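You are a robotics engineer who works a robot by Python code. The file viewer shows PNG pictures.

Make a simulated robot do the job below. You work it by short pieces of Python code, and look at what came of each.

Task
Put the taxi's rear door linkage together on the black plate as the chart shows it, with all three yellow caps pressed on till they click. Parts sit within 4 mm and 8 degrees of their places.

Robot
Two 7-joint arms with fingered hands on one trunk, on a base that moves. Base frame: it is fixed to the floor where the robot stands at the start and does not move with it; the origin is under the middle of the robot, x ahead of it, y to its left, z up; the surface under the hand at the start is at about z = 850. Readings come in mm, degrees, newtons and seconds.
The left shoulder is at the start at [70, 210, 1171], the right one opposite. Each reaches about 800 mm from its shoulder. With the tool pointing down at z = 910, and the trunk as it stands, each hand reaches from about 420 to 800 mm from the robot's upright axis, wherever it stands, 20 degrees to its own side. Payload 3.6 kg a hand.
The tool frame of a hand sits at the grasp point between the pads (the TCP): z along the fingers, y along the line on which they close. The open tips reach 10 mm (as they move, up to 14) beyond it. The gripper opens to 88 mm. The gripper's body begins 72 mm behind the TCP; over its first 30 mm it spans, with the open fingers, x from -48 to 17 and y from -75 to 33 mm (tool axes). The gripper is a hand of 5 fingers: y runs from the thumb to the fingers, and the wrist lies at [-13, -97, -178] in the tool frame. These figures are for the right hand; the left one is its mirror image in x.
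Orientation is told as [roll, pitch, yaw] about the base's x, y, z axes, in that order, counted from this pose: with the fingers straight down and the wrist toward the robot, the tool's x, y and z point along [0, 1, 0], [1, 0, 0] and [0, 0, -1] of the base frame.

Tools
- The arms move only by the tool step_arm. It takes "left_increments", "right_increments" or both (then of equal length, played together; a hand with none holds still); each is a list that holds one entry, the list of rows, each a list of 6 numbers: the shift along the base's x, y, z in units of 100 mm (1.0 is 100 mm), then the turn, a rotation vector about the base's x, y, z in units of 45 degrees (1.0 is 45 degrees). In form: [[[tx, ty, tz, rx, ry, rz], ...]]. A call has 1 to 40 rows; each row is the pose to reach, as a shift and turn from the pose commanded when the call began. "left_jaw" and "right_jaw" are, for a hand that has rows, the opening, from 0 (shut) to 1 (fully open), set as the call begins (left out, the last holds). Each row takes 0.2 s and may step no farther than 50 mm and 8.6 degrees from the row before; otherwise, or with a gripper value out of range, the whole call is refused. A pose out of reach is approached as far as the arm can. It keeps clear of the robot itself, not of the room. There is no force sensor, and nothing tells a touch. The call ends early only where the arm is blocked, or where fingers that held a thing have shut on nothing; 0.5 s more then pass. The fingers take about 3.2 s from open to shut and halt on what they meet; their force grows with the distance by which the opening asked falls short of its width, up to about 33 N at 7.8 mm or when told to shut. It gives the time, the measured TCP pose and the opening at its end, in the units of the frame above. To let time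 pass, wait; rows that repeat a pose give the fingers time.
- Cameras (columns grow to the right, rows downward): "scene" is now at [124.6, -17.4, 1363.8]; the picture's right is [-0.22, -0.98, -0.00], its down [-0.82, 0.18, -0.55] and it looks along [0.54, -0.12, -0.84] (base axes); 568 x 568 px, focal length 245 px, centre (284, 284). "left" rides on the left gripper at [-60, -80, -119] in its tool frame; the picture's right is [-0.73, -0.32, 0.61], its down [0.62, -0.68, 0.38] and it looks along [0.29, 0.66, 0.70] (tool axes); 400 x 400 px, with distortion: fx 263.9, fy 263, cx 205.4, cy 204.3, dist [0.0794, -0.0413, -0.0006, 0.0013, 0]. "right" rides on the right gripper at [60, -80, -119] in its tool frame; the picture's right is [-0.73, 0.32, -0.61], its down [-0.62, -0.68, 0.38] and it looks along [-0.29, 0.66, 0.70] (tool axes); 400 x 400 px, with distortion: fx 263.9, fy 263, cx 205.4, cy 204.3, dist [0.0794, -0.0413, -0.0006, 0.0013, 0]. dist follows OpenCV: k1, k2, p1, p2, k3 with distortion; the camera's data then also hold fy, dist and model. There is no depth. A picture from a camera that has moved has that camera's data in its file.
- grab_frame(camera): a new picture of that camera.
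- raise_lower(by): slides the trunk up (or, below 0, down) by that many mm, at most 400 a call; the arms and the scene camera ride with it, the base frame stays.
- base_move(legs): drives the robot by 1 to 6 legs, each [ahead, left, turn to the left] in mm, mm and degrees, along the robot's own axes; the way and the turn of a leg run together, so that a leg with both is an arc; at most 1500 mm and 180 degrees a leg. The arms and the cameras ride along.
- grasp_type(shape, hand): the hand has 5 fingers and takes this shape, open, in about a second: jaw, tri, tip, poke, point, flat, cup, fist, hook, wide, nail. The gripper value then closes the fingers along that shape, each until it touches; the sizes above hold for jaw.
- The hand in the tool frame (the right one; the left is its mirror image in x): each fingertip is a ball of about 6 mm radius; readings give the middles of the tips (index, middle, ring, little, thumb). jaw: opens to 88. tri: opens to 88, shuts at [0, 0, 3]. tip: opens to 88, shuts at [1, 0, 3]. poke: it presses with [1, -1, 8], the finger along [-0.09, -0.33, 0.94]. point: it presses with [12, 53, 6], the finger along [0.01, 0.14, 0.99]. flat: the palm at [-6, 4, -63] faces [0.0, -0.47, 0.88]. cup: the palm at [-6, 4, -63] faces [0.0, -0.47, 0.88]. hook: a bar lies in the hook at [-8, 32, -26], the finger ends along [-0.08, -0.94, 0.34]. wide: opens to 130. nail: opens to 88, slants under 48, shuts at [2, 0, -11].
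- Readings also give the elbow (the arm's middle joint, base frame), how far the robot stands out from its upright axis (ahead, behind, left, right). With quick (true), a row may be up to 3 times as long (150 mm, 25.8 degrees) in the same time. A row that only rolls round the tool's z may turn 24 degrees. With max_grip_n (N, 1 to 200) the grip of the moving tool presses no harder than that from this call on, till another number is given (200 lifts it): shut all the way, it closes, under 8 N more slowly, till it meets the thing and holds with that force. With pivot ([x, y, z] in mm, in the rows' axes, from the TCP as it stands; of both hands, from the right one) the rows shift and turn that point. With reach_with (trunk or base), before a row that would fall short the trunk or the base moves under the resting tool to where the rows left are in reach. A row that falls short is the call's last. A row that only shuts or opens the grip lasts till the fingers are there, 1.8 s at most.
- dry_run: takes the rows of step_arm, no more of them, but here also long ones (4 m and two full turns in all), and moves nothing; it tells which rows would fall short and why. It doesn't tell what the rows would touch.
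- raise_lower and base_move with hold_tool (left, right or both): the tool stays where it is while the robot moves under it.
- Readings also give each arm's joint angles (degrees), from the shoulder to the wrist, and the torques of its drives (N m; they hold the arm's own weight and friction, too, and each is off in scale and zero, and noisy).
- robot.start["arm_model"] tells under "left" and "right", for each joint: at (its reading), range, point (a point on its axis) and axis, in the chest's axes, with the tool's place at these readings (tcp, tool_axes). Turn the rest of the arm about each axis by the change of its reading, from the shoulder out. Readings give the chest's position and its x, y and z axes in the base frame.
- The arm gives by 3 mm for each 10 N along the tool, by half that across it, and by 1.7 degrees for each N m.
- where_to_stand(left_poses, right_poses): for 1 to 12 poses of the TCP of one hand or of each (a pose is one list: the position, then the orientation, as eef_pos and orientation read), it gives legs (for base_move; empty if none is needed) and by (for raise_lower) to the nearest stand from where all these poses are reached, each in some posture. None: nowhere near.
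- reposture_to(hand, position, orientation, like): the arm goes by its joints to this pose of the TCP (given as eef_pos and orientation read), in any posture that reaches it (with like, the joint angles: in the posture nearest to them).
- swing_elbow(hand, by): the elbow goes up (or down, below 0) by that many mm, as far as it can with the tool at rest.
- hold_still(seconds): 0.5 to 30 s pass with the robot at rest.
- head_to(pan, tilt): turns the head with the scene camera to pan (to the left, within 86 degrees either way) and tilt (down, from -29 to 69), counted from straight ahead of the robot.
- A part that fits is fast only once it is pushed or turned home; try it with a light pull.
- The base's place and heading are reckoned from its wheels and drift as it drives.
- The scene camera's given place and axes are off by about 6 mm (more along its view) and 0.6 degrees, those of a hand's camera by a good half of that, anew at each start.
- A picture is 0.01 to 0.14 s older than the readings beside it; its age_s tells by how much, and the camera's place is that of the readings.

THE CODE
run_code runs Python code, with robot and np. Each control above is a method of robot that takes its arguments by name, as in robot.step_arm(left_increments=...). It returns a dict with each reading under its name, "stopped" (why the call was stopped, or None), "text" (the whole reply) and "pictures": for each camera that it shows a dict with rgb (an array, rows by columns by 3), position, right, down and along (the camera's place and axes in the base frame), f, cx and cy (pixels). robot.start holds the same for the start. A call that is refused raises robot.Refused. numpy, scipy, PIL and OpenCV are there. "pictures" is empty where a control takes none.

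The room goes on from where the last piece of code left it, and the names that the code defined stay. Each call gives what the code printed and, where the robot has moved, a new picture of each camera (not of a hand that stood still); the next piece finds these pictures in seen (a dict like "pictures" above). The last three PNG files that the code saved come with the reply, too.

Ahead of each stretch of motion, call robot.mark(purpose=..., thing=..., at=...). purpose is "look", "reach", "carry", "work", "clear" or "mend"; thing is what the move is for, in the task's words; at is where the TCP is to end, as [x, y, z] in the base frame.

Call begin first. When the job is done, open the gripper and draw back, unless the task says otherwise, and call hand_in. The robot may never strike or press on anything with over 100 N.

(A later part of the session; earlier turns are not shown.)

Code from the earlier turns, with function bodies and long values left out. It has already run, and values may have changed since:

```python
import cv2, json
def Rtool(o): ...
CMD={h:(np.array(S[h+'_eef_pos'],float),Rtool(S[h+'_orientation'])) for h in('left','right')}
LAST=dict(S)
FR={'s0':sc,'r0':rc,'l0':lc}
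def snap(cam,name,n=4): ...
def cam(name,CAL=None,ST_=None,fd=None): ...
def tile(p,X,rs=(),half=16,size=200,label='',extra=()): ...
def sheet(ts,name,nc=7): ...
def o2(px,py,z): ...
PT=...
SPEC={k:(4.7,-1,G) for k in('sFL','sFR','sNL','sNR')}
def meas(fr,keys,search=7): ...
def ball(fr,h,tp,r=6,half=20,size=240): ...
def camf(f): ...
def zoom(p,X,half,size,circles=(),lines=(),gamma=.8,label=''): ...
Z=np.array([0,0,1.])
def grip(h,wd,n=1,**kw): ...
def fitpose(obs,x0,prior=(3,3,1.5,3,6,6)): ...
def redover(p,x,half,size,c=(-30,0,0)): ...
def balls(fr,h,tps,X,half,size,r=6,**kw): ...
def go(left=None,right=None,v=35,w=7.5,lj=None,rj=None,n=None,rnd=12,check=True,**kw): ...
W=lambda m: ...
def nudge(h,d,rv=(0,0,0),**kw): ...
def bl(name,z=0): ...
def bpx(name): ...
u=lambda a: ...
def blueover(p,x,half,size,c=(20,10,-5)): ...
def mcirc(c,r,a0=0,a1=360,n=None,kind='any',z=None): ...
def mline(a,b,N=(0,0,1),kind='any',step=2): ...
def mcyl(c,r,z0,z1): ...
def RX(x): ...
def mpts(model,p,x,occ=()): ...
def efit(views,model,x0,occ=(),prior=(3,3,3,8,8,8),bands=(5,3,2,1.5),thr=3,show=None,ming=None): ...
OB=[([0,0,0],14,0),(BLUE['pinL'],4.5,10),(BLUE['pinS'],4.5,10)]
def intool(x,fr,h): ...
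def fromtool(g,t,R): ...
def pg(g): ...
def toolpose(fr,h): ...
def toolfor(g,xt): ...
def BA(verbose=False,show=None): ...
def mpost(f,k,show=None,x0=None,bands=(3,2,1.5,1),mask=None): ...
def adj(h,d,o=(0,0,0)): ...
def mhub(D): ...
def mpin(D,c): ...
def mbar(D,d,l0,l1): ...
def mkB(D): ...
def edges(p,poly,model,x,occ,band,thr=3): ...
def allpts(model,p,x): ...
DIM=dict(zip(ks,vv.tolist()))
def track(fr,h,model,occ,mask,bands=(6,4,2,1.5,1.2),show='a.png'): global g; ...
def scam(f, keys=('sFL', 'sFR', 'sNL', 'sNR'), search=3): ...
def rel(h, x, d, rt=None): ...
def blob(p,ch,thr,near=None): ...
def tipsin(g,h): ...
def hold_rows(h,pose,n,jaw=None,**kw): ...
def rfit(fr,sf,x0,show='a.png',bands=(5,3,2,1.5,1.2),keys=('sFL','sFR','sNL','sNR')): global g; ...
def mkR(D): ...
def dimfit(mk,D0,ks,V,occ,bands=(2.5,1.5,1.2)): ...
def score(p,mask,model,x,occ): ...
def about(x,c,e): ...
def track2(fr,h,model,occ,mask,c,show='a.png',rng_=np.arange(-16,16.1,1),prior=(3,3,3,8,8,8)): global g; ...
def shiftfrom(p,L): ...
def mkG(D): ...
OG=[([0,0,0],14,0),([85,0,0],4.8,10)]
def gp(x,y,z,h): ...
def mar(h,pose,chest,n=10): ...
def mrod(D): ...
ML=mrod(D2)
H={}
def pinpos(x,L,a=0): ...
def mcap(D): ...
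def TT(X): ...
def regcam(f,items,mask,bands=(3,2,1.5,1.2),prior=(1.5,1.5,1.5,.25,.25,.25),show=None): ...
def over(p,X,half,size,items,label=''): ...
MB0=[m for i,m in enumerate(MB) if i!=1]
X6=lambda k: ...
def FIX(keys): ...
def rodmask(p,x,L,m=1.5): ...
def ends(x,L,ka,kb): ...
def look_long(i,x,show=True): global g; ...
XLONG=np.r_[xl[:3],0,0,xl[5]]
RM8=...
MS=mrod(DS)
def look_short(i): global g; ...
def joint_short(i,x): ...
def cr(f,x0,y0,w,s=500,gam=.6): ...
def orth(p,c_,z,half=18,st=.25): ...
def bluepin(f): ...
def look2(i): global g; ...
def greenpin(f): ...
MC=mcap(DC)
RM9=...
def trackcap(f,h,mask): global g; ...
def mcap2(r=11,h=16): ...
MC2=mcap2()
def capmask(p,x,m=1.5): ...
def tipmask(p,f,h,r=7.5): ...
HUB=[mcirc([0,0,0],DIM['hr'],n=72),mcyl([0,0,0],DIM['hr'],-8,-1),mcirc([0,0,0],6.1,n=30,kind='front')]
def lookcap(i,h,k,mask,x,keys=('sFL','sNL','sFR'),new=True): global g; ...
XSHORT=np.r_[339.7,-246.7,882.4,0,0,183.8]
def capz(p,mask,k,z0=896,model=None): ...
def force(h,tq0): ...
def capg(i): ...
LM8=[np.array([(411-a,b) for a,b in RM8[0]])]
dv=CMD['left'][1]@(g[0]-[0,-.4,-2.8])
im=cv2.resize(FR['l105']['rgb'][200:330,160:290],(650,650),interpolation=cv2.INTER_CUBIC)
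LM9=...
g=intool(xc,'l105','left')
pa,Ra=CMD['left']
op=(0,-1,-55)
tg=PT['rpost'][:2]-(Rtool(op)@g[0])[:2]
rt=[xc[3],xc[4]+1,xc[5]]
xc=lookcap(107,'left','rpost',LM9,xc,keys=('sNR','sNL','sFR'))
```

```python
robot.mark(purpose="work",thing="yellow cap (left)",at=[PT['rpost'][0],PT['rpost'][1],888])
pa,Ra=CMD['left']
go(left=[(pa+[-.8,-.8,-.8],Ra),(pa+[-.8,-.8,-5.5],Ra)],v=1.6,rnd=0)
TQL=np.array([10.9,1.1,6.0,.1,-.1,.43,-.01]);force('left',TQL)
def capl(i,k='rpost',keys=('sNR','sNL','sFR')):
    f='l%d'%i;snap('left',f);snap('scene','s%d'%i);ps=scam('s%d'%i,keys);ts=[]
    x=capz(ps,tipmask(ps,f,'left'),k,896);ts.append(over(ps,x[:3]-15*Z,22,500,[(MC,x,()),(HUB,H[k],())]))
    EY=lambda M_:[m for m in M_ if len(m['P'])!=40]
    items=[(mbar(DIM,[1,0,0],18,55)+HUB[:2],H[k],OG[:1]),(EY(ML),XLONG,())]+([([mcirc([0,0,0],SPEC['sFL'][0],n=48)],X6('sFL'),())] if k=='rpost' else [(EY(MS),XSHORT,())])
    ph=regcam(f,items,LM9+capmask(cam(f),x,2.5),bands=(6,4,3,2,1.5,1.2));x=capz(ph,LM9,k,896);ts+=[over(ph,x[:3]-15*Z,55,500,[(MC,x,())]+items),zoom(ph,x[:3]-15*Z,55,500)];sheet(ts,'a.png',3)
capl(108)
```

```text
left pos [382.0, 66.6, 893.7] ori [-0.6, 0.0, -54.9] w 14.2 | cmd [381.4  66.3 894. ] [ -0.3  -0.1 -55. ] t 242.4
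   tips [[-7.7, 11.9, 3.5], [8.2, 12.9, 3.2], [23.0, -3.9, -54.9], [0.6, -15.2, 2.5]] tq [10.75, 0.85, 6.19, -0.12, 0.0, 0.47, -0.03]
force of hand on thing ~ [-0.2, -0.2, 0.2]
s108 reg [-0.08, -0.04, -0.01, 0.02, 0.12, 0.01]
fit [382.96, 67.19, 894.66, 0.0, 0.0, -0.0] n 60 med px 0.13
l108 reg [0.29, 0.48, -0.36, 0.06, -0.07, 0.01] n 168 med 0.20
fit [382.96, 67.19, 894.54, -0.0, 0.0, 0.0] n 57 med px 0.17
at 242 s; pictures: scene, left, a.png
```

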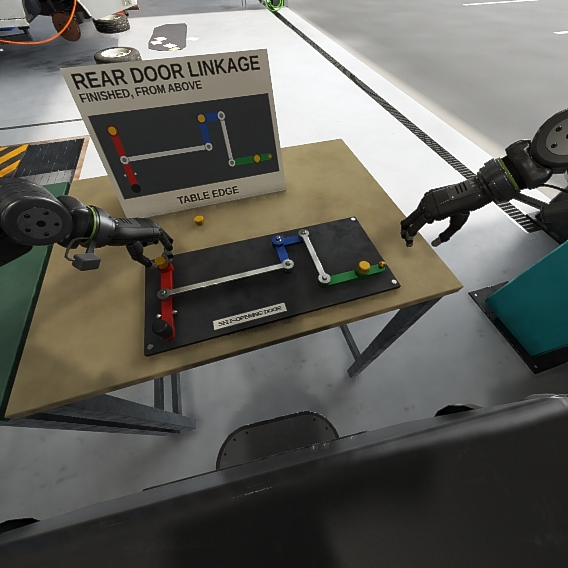

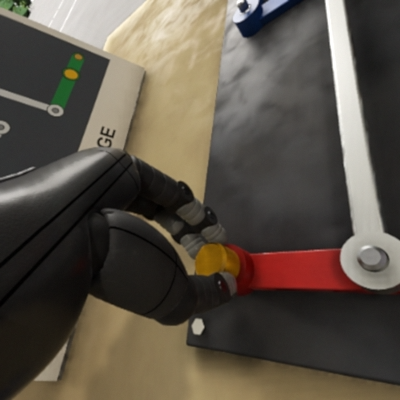

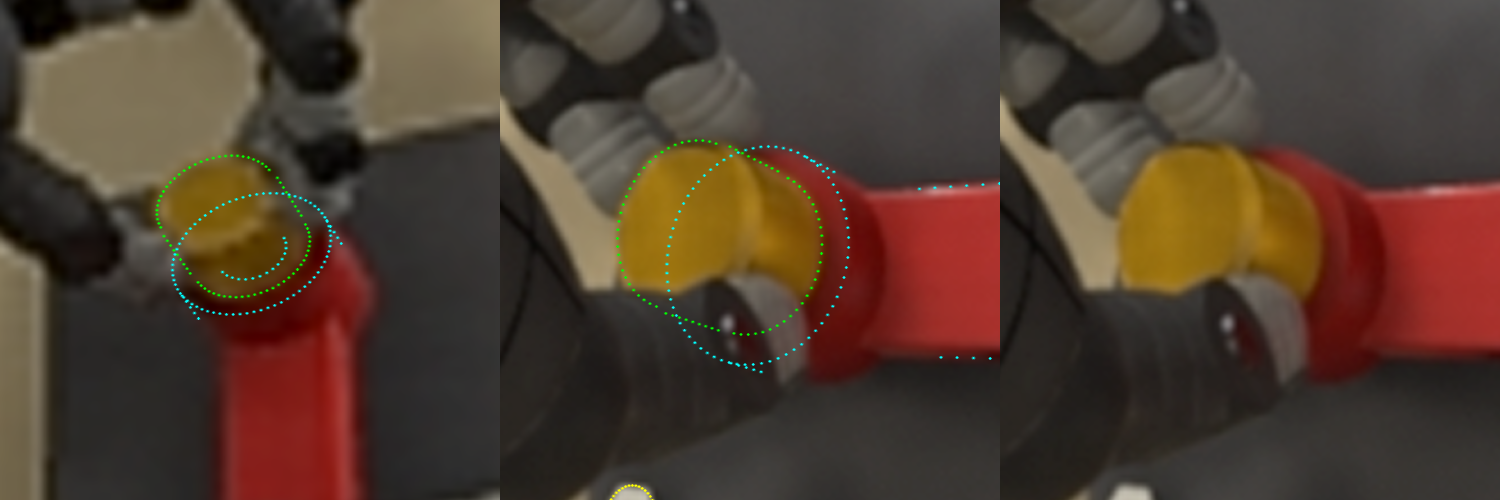

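```python
nudge('left',[0,0,-13],v=2,rj=0,max_grip_n=19);force('left',TQL);capl(109)
```

```text
left pos [382.0, 65.0, 889.4] ori [-0.4, -0.5, -55.0] w 13.1 | cmd [381.4  66.3 881. ] [ -0.3  -0.1 -55. ] t 244.5
   tips [[-7.1, 9.8, 2.8], [9.2, 11.0, 1.3], [23.0, -3.9, -54.9], [0.9, -14.4, 1.8]] tq [4.51, 2.21, 0.58, -0.62, -0.53, -0.96, -0.23]
force of hand on thing ~ [0.7, 0.7, -14.3]
s109 reg [0.05, 0.05, 0.01, -0.02, -0.08, -0.03]
fit [382.96, 67.19, 894.22, 0.0, 0.0, 0.0] n 57 med px 0.15
l109 reg [1.52, 0.84, 0.77, -0.0, -0.01, -0.07] n 173 med 0.19
fit [382.96, 67.19, 893.62, -0.0, 0.0, -0.0] n 54 med px 0.14
at 245 s; pictures: scene, left, a.png
```

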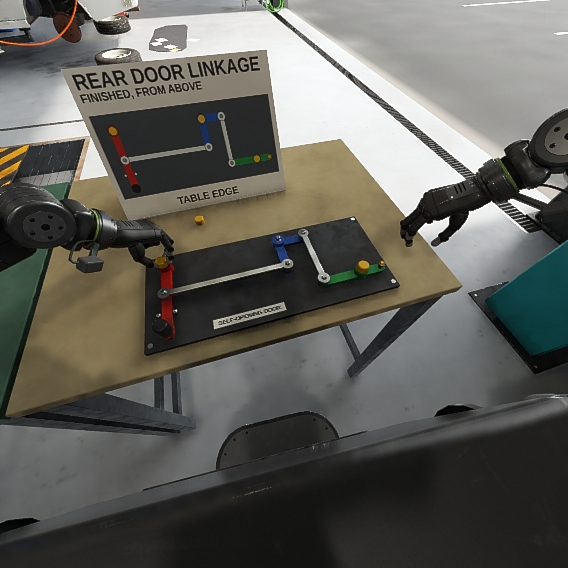

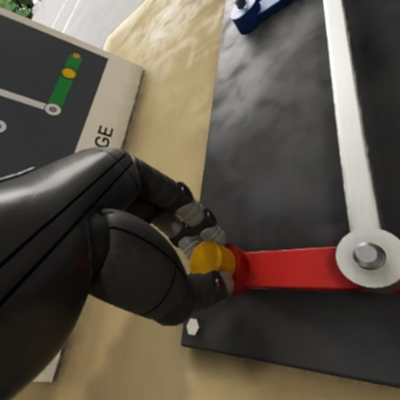

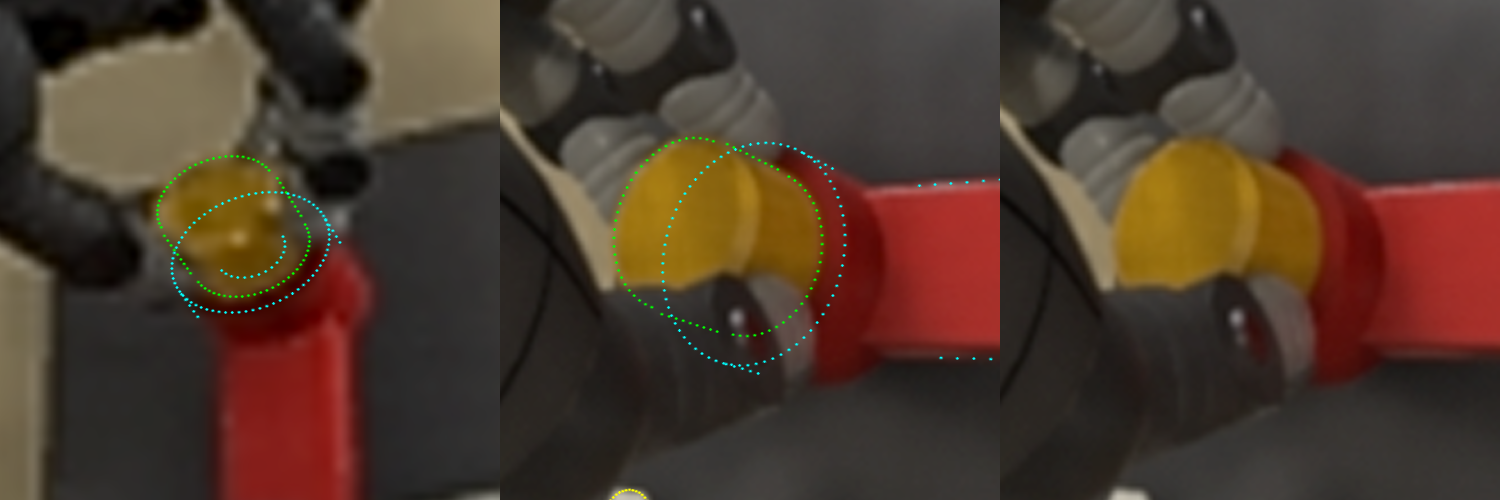

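```python
nudge('left',[0,0,9],v=5)
nudge('left',[0,0,6],v=1.8,max_grip_n=4);force('left',TQL);capl(110);print(LAST['right_gripper_width'])
```

```text
left pos [381.6, 65.3, 890.0] ori [-0.6, 0.0, -54.8] w 12.6 | cmd [381.4  66.3 890. ] [ -0.3  -0.1 -55. ] t 245.5
   tips [[-7.1, 9.8, 2.8], [9.7, 12.0, 3.2], [23.0, -3.9, -54.9], [0.9, -14.4, 1.8]] tq [11.82, 2.37, 5.89, -0.8, -0.34, 0.27, -0.07]
left pos [382.6, 66.9, 893.6] ori [-0.7, 0.0, -54.9] w 12.3 | cmd [381.4  66.3 896. ] [ -0.3  -0.1 -55. ] t 247.0
   tips [[-6.7, 11.7, 3.3], [6.7, 12.9, 4.5], [20.8, -4.0, -53.1], [1.2, -16.2, 2.7]] tq [14.2, 1.39, 8.66, 0.5, 0.12, 0.96, 0.01]
force of hand on thing ~ [-1.1, 0.8, 7.8]
s110 reg [0.02, 0.01, 0.0, -0.01, -0.03, -0.0]
fit [382.96, 67.19, 893.97, 0.0, 0.0, 0.0] n 63 med px 0.12
l110 reg [0.0, -0.15, -0.13, -0.02, -0.1, -0.1] n 160 med 0.15
fit [382.96, 67.19, 893.69, 0.0, -0.0, -0.0] n 57 med px 0.17
32.9
at 247 s; pictures: scene, left, a.png
```

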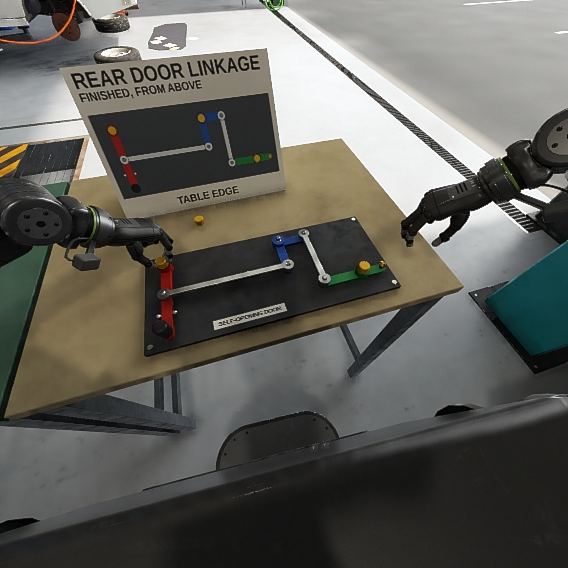

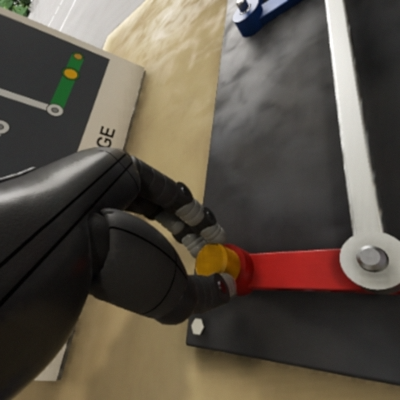

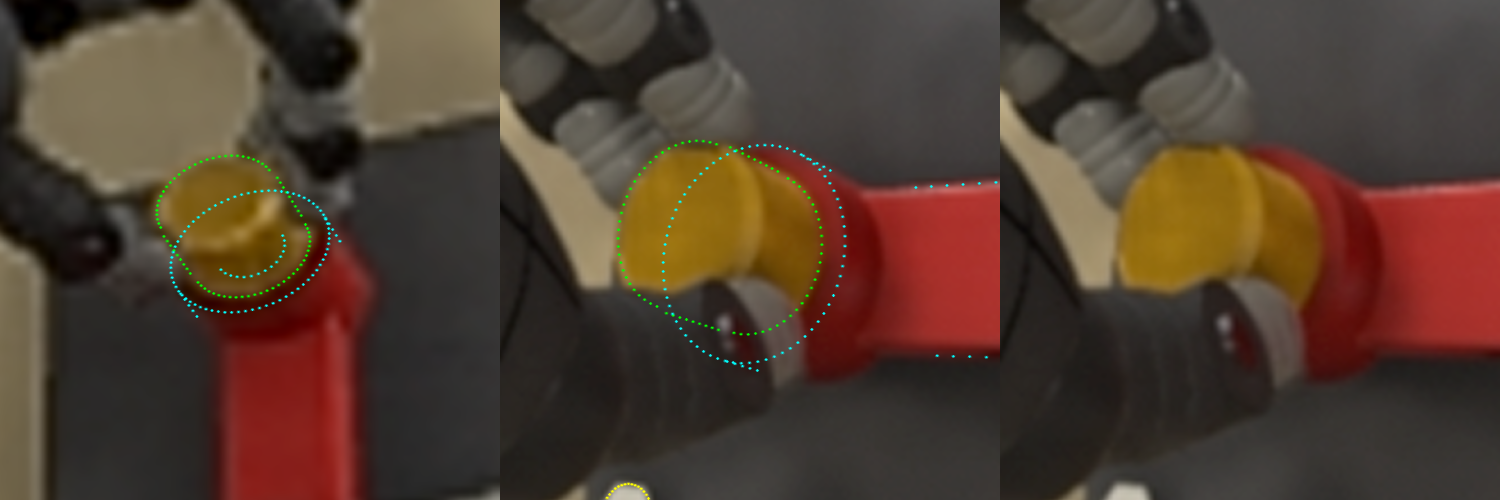

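```python
robot.mark(purpose="clear",thing="yellow cap (left)",at=[382,66,922])
grip('left',33)
robot.mark(purpose="reach",thing="yellow cap (middle)",at=[PT['capM'][0],PT['capM'][1],864])
pa,Ra=CMD['left'];oc=(0,-1.5,-55)
go(left=[(pa+[0,0,26],Ra),(np.r_[PT['capM'][:2]+[-8,4],912],oc),(np.r_[PT['capM'][:2]+[-.5,-.5],878],oc)],v=28,rnd=10)
snap('left','l111');snap('scene','s111')
xc=efit([(cam('l111'),LM8)],MC,X6('capM'),(),prior=(3,3,.3,.01,.01,.01),bands=(8,5,3,2,1.5))
g=intool(xc,'l111','left');pg(g);tipsin(g,'left');print(toolpose('l111','left')[0])
sheet([over(cam('l111'),xc[:3],55,700,[(MC,xc,())])],'a.png',1)
```

```text
left pos [380.8, 66.1, 895.7] ori [-0.7, -0.2, -54.9] w 32.8 | cmd [381.4  66.3 896. ] [ -0.3  -0.1 -55. ] t 248.8
[[-6.6, 23.4, 2.8], [7.4, 22.5, 2.7], [20.7, -5.0, -46.9], [31.2, -7.4, -52.6], [0.0, -23.7, 3.4]] [11.85, 1.62, 6.45, 0.38, 0.01, 0.5, 0.02]
left pos [523.6, -8.4, 878.8] ori [-0.3, -1.5, -55.1] w 32.8 | cmd [525.1  -6.9 878. ] [ -0.   -1.5 -55. ] t 251.4
   tips [[-6.6, 23.4, 2.8], [7.4, 22.5, 2.7], [21.2, -6.2, -46.5], [0.0, -23.7, 3.4]] tq [15.72, 1.11, 5.67, 0.82, 0.06, 0.61, 0.0]
fit [525.45, -7.19, 866.69, -0.0, -0.0, 0.0] n 59 med px 0.36
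in tool [1.75, -0.9, 11.43] [1.44, 0.64, 55.12]
tips in part [[7.0, -24.5, 9.3], [17.9, -15.7, 9.3], [-14.6, 17.9, 7.4]]
[524.4  -8.6 878.1]
at 251 s; pictures: scene, left, a.png
```

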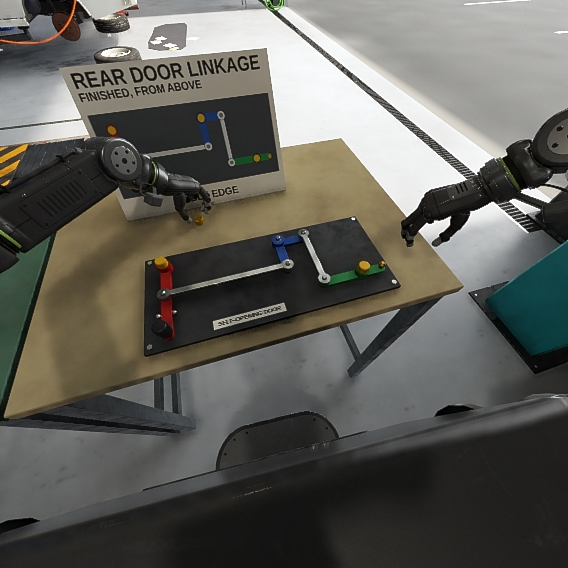

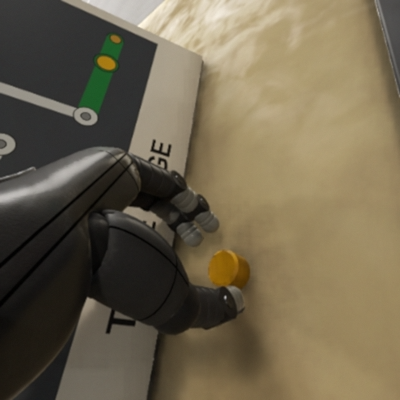

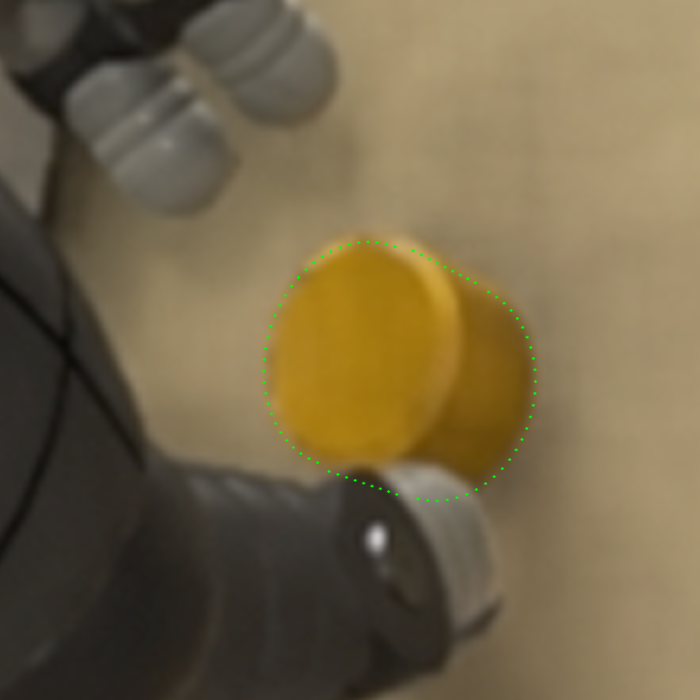

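```python
dv=CMD['left'][1]@(g[0]+[-.3,.4,0]-[0,-.4,-2.8]);print(dv)
assert np.linalg.norm(dv[:2])<4 and -15<dv[2]<-10
pa,Ra=CMD['left']
go(left=[(pa+dv*[1,1,.5],Ra),(pa+dv,Ra)],v=6,rnd=2)
grip('left',0,max_grip_n=7)
snap('left','l112')
xc=efit([(cam('l112'),LM9)],MC,xc,(),prior=(3,3,1,3,3,.01),bands=(5,3,2,1.5));g=intool(xc,'l112','left');pg(g);tipsin(g,'left')
xb=efit([(cam('l112'),LM9)],MC2,np.r_[xc[:3],0,0,0],(),prior=(1,1,1,4,4,.01),bands=(4,3,2,1.5))
sheet([over(cam('l112'),xc[:3],45,650,[(MC,xc,())])],'a.png',1)
```

```text
[  1.3   0.6 -14.2]
left pos [526.6, -6.3, 864.8] ori [-0.2, -1.5, -55.1] w 32.8 | cmd [526.4  -6.2 863.8] [ -0.   -1.5 -55. ] t 252.9
   tips [[-6.6, 23.4, 2.8], [7.4, 22.5, 2.7], [21.2, -6.2, -46.5], [0.0, -23.7, 3.4]] tq [15.9, 0.66, 5.99, 0.84, 0.17, 0.46, -0.07]
left pos [526.7, -6.3, 864.8] ori [-0.2, -1.5, -55.1] w 12.4 | cmd [526.4  -6.2 863.8] [ -0.   -1.5 -55. ] t 254.5
[[-7.7, 13.1, 3.6], [7.3, 13.7, 3.0], [21.0, -6.6, -49.8], [30.2, -7.7, -55.8], [-0.5, -13.5, 2.4]] [16.09, 1.24, 5.26, 0.83, 0.13, 0.49, -0.01]
fit [527.59, -7.97, 865.43, 2.52, -2.84, -0.0] n 62 med px 0.19
in tool [-1.13, 1.5, -1.14] [3.89, -2.11, 55.06]
tips in part [[1.1, -13.6, -3.9], [13.7, -5.5, -4.3], [-8.2, 12.4, -4.1]]
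fit [529.18, -8.55, 863.38, 3.73, -2.66, -0.0] n 74 med px 0.29
at 255 s; pictures: scene, left, a.png
```

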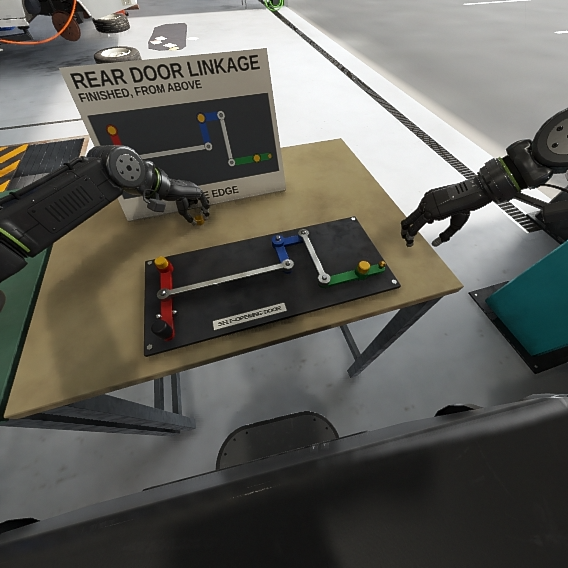

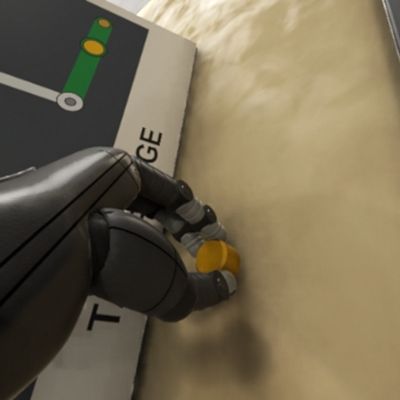

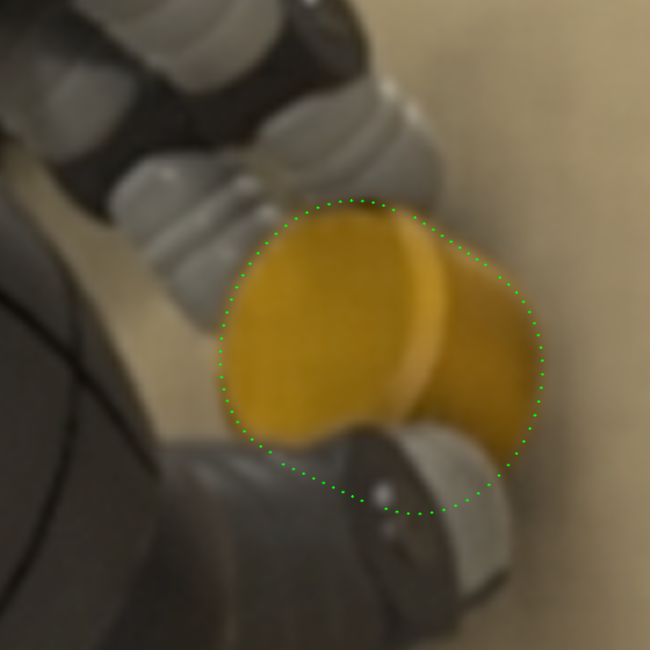

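```python
robot.mark(purpose="carry",thing="yellow cap (middle)",at=[PT['bpost'][0],PT['bpost'][1],895])
pa,Ra=CMD['left'];op=(0,-1.5,-75);tg=PT['bpost'][:2]-(Rtool(op)@g[0])[:2]
go(left=[(pa+[0,0,30],Ra),(pa+[-25,-30,48],(0,-1.5,-58)),(np.r_[tg,914],op),(np.r_[tg,908],op)],v=18,rnd=8)
xc=lookcap(113,'left','bpost',LM9,xc,keys=('sNR','sNL','sFR'))
```

```text
left pos [401.6, -181.8, 908.4] ori [-0.2, -1.4, -74.9] w 12.7 | cmd [ 401.1 -180.6  908. ] [ -0.   -1.5 -75. ] t 258.8
   tips [[-7.1, 13.6, 3.1], [7.5, 13.0, 3.1], [20.9, -2.9, -54.4], [-0.5, -13.5, 2.4]] tq [15.25, 0.99, 6.4, 0.54, 0.05, 0.52, 0.04]
fit [402.07, -182.58, 907.7, 6.06, -2.31, -19.66] n 72 med px 0.20
in tool [-0.91, 1.56, -0.55] [7.27, -1.79, 55.07]
tips in part [[1.7, -13.8, -2.0], [13.3, -5.0, -3.5], [-8.4, 12.1, -4.3]]
l113 reg [0.48, -0.04, 0.84, -0.06, -0.0, -0.08] n 274 med 0.16
s113 reg [0.05, 0.04, 0.01, -0.02, -0.08, -0.02]
fit [402.58, -182.83, 908.51, 6.29, -2.17, -19.66] n 134 med px 0.28
cap bottom - post top [3.31, 0.92, 5.07] top [2.15, -0.53, 20.97]
at 259 s; pictures: scene, left, a.png
```

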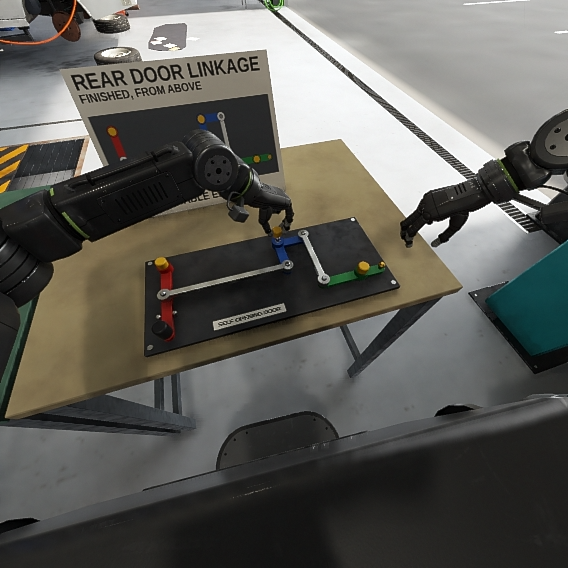

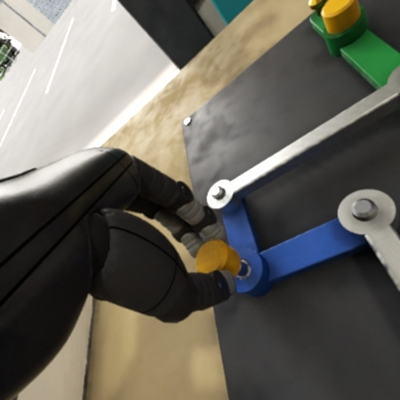

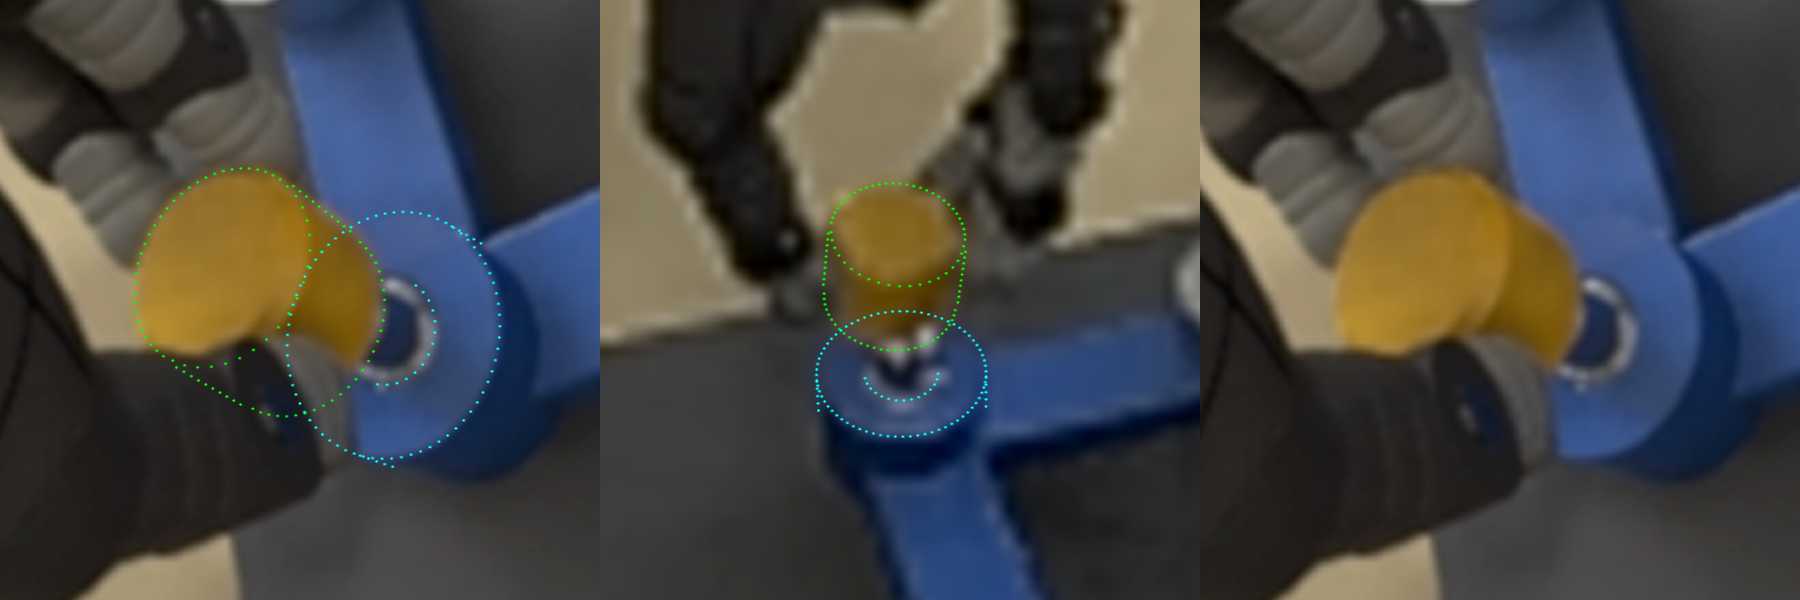

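```python
def three(i,x):
    snap('right','r%d'%i);f='r%d'%i
    EY=lambda M_:[m for m in M_ if len(m['P'])!=40]
    items=[(MB0,H['bpost'],OB),(HUB,H['bpost'],OG[:1]),(EY(ML),XLONG,()),(EY(MS),XSHORT,())]
    pr=regcam(f,items[1:]+items[1:2],RM8+capmask(cam(f),x,2),bands=(3,2,1.5,1.2));ph=camf('l%d'%i);ps=camf('s%d'%i)
    x=efit([(ph,LM9),(ps,tipmask(ps,'l%d'%i,'left')),(pr,RM8+tipmask(pr,'l%d'%i,'left',6.5))],MC,x,(),prior=(2,2,2,3,3,.01),bands=(3,2,1.5,1.2))
    print('cap bottom - post top',(x[:3]+RX(x)@[0,0,-16]-PT['bpost']).round(2).tolist(),'top',(x[:3]-PT['bpost']).round(2).tolist())
    it=[(MC,x,()),(HUB,H['bpost'],())];sheet([over(ph,x[:3]-15*Z,55,500,it),over(ps,x[:3]-15*Z,22,500,it),over(pr,x[:3]-15*Z,25,500,it)],'a.png',3);return x
xc=three(113,xc)
```

```text
r113 reg [0.67, -0.32, -2.16, -0.08, -0.0, 0.04] n 406 med 0.27
fit [401.76, -182.22, 909.66, 4.6, -3.16, -19.66] n 177 med px 0.28
cap bottom - post top [2.59, 1.0, 6.19] top [1.33, 0.09, 22.12]
at 259 s; pictures: a.png
```

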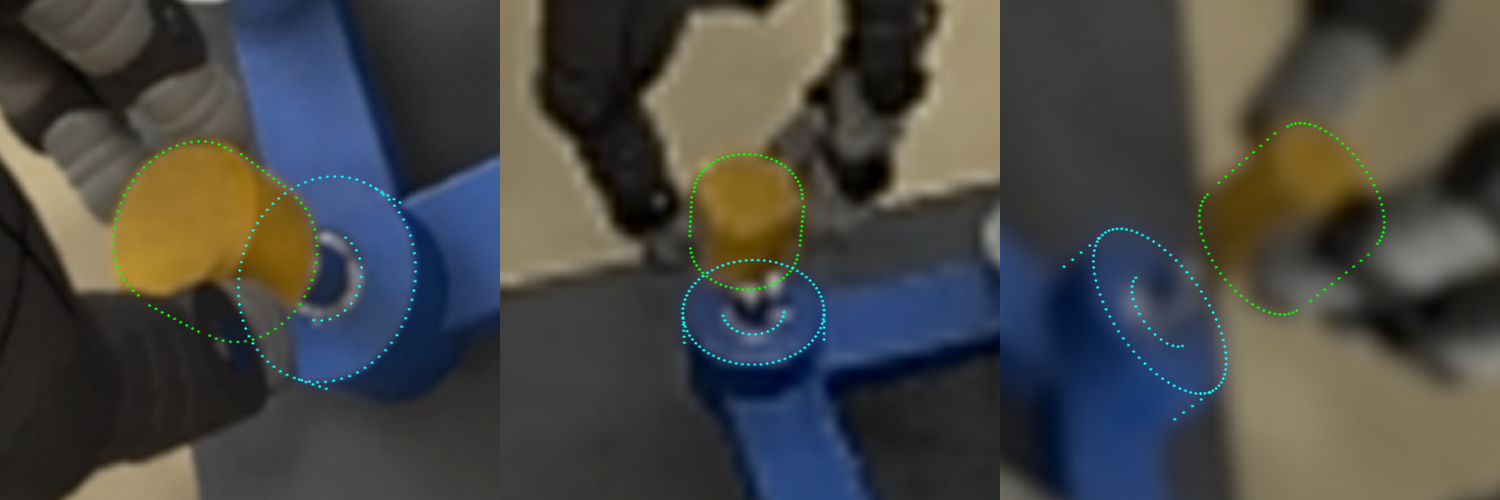

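```python
rt=[xc[3]-4.6,xc[4]+1.8,xc[5]]
go(left=[rel('left',xc,[-1.4,-.1,-5],rt)],v=2,w=1.6,rnd=0)
xc=three(114,lookcap(114,'left','bpost',LM9,xc,keys=('sNR','sNL','sFR')))
```

```text
left pos [400.3, -179.6, 901.3] ori [-4.0, -4.1, -74.8] w 13.0 | cmd [ 399.6 -180.8  902.9] [ -4.1  -4.3 -75. ] t 260.2
   tips [[-7.1, 13.6, 3.1], [7.5, 13.0, 3.1], [20.9, -2.9, -54.4], [0.0, -15.7, 3.0]] tq [15.12, 0.12, 6.39, 0.12, 0.0, 0.63, -0.04]
fit [400.56, -181.28, 900.89, 0.31, -0.98, -19.82] n 70 med px 0.19
in tool [-0.45, 1.5, -0.22] [5.82, -1.99, 55.05]
tips in part [[1.4, -14.0, -2.0], [13.0, -5.2, -3.3], [-9.6, 14.0, -4.3]]
l114 reg [0.55, -0.33, 0.79, -0.1, 0.03, -0.03] n 208 med 0.15
s114 reg [-0.0, 0.0, 0.0, -0.0, -0.0, -0.0]
fit [400.37, -181.0, 903.09, 0.87, -0.13, -19.82] n 139 med px 0.26
cap bottom - post top [0.06, 1.52, -0.46] top [-0.06, 1.3, 15.54]
r114 reg [0.97, 0.21, -1.89, -0.01, 0.1, -0.03] n 379 med 0.30
fit [399.99, -180.56, 903.82, -1.96, -1.37, -19.82] n 181 med px 0.20
cap bottom - post top [-0.26, 1.1, 0.29] top [-0.44, 1.74, 16.27]
at 260 s; pictures: scene, left, a.png
```

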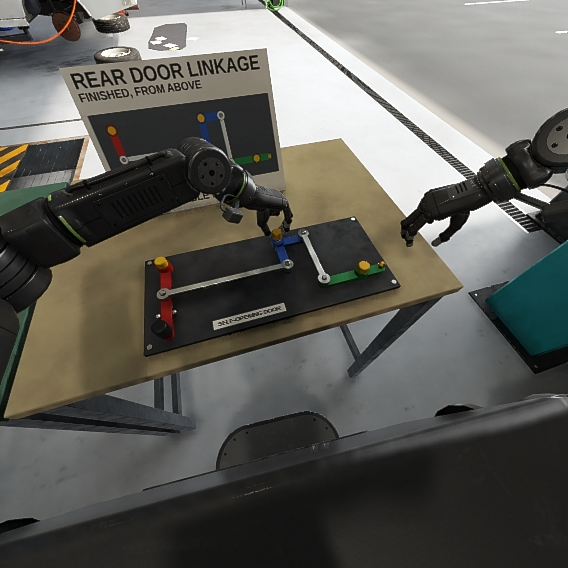

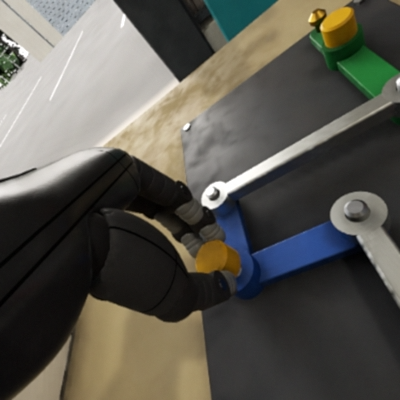

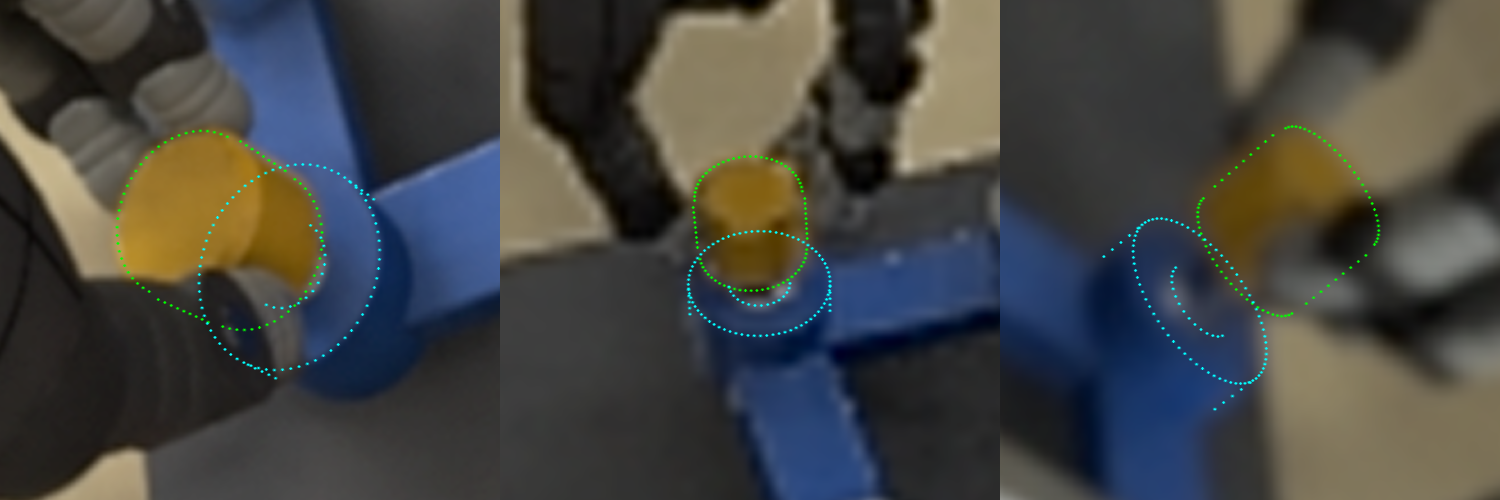

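```python
robot.mark(purpose="work",thing="yellow cap (middle)",at=[PT['bpost'][0],PT['bpost'][1],888])
pa,Ra=CMD['left']
go(left=[(pa+[.1,-1.25,-.2],Ra),(pa+[.1,-1.25,-8.3],Ra)],v=1.6,rnd=0)
TQL=np.array([15.15,.55,6.4,.33,.02,.57,0]);force('left',TQL);capl(115,'bpost')
```

```text
left pos [401.2, -181.9, 893.1] ori [-4.1, -4.1, -74.8] w 13.0 | cmd [ 399.7 -182.   894.6] [ -4.1  -4.3 -75. ] t 262.0
   tips [[-7.1, 13.6, 3.1], [7.5, 13.0, 3.1], [20.9, -2.9, -54.4], [0.0, -15.7, 3.0]] tq [15.05, -0.16, 6.3, 0.66, 0.09, 0.53, -0.11]
force of hand on thing ~ [-0.3, -0.3, -0.5]
s115 reg [0.0, -0.0, 0.0, -0.0, -0.0, 0.0]
fit [400.43, -182.3, 896.08, -0.0, 0.0, -0.0] n 60 med px 0.12
l115 reg [-0.38, -0.44, -0.98, 0.12, 0.04, 0.16] n 198 med 0.19
fit [400.42, -182.3, 894.58, -0.0, 0.0, -0.0] n 60 med px 0.42
at 262 s; pictures: scene, left, a.png
```

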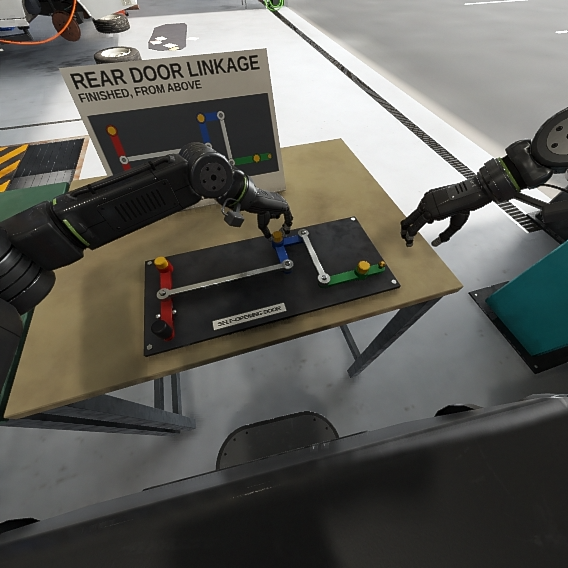

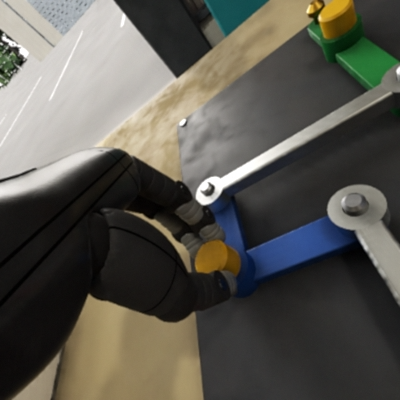

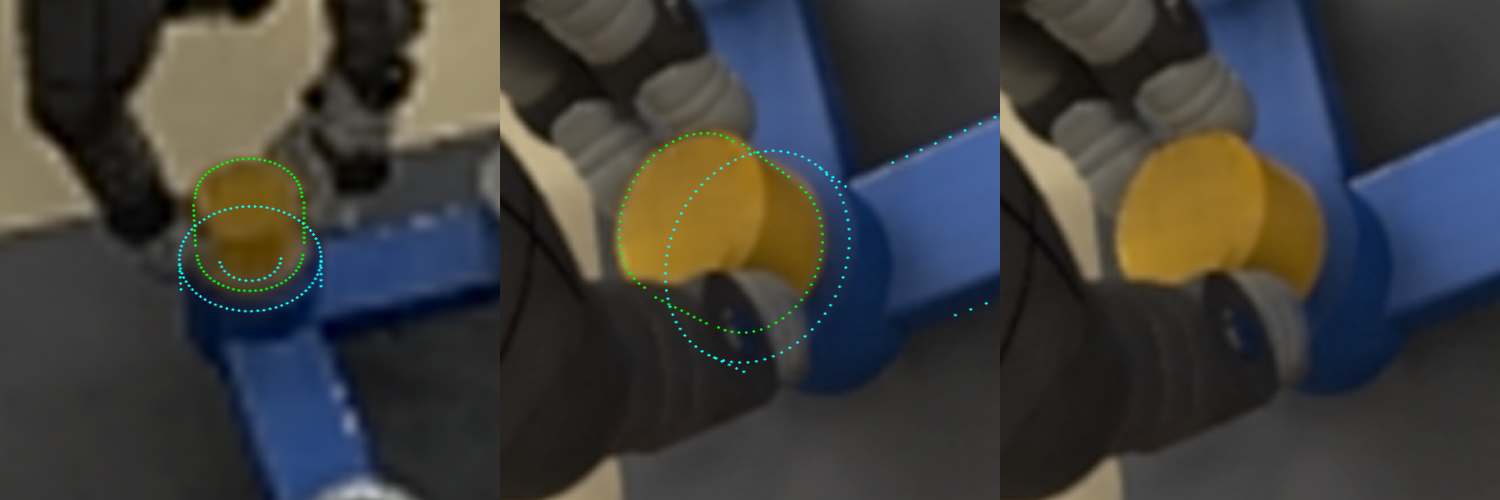

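```python
nudge('left',[0,0,-14.5],v=2,max_grip_n=19);force('left',TQL);capl(116,'bpost')
```

```text
left pos [401.4, -181.8, 888.1] ori [-3.9, -4.5, -74.7] w 13.1 | cmd [ 399.7 -182.   880.1] [ -4.1  -4.3 -75. ] t 264.3
   tips [[-5.4, 12.4, 3.1], [7.6, 10.4, 1.9], [20.9, -2.9, -54.4], [0.8, -12.6, 2.1]] tq [6.45, 0.52, -0.89, 0.16, -0.31, -1.54, -0.13]
force of hand on thing ~ [-2.7, 0.2, -17.4]
s116 reg [0.08, 0.03, 0.0, -0.02, -0.11, -0.01]
fit [400.43, -182.3, 893.32, 0.0, 0.0, 0.0] n 56 med px 0.13
l116 reg [-0.56, -0.3, -1.06, 0.15, 0.04, 0.14] n 198 med 0.23
fit [400.42, -182.3, 892.73, -0.0, 0.0, -0.0] n 45 med px 0.56
at 264 s; pictures: scene, left, a.png
```

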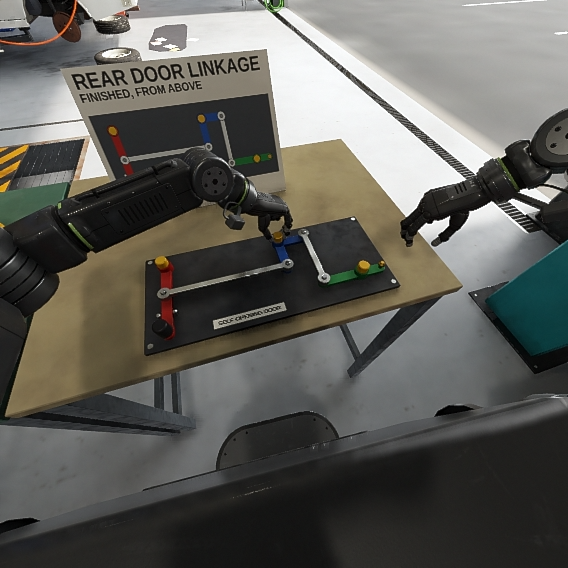

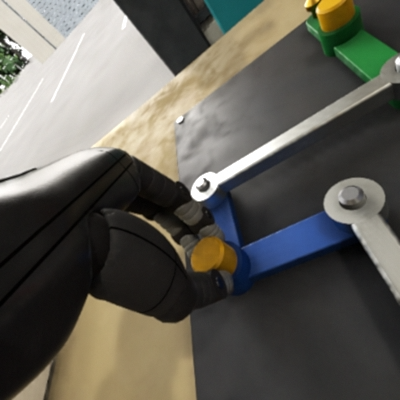

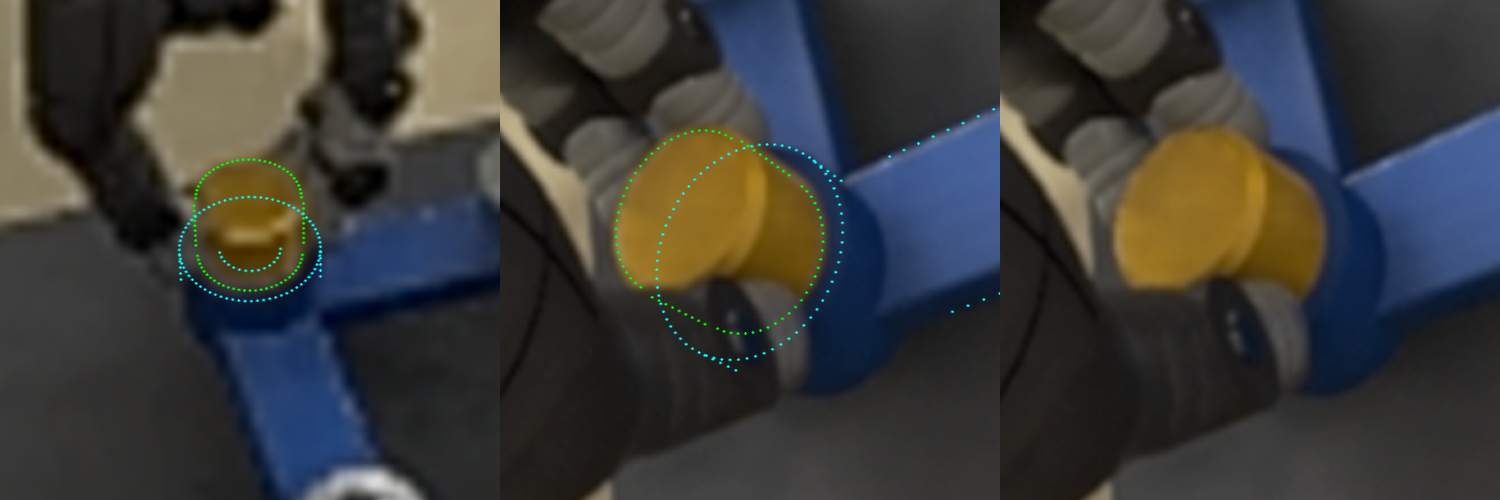

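```python
nudge('left',[0,0,10],v=5)
nudge('left',[0,0,6],v=1.8,max_grip_n=4);force('left',TQL);capl(117,'bpost')
```

```text
left pos [401.4, -180.9, 888.4] ori [-4.4, -4.1, -74.7] w 11.7 | cmd [ 399.7 -182.   890.1] [ -4.1  -4.3 -75. ] t 265.3
   tips [[-9.2, 11.0, 3.4], [7.1, 11.7, 3.2], [20.9, -2.9, -54.4], [2.2, -12.3, 1.7]] tq [14.53, -0.77, 5.93, 1.21, 0.56, 0.2, 0.03]
left pos [400.5, -181.4, 891.1] ori [-4.4, -4.0, -75.0] w 13.8 | cmd [ 399.7 -182.   896.1] [ -4.1  -4.3 -75. ] t 267.0
   tips [[-7.0, 14.5, 3.3], [7.1, 12.3, 2.4], [21.2, -4.4, -53.3], [-0.6, -15.5, 2.6]] tq [18.5, -0.03, 9.11, 1.57, 0.7, 0.99, 0.09]
force of hand on thing ~ [-2.6, 1.3, 8.1]
s117 reg [0.04, -0.02, -0.01, -0.01, -0.04, 0.03]
fit [400.43, -182.3, 893.65, -0.0, 0.0, 0.0] n 61 med px 0.15
l117 reg [-0.39, 0.25, -0.64, 0.18, 0.06, 0.14] n 203 med 0.23
fit [400.42, -182.3, 892.49, -0.0, 0.0, -0.0] n 62 med px 0.47
at 267 s; pictures: scene, left, a.png
```

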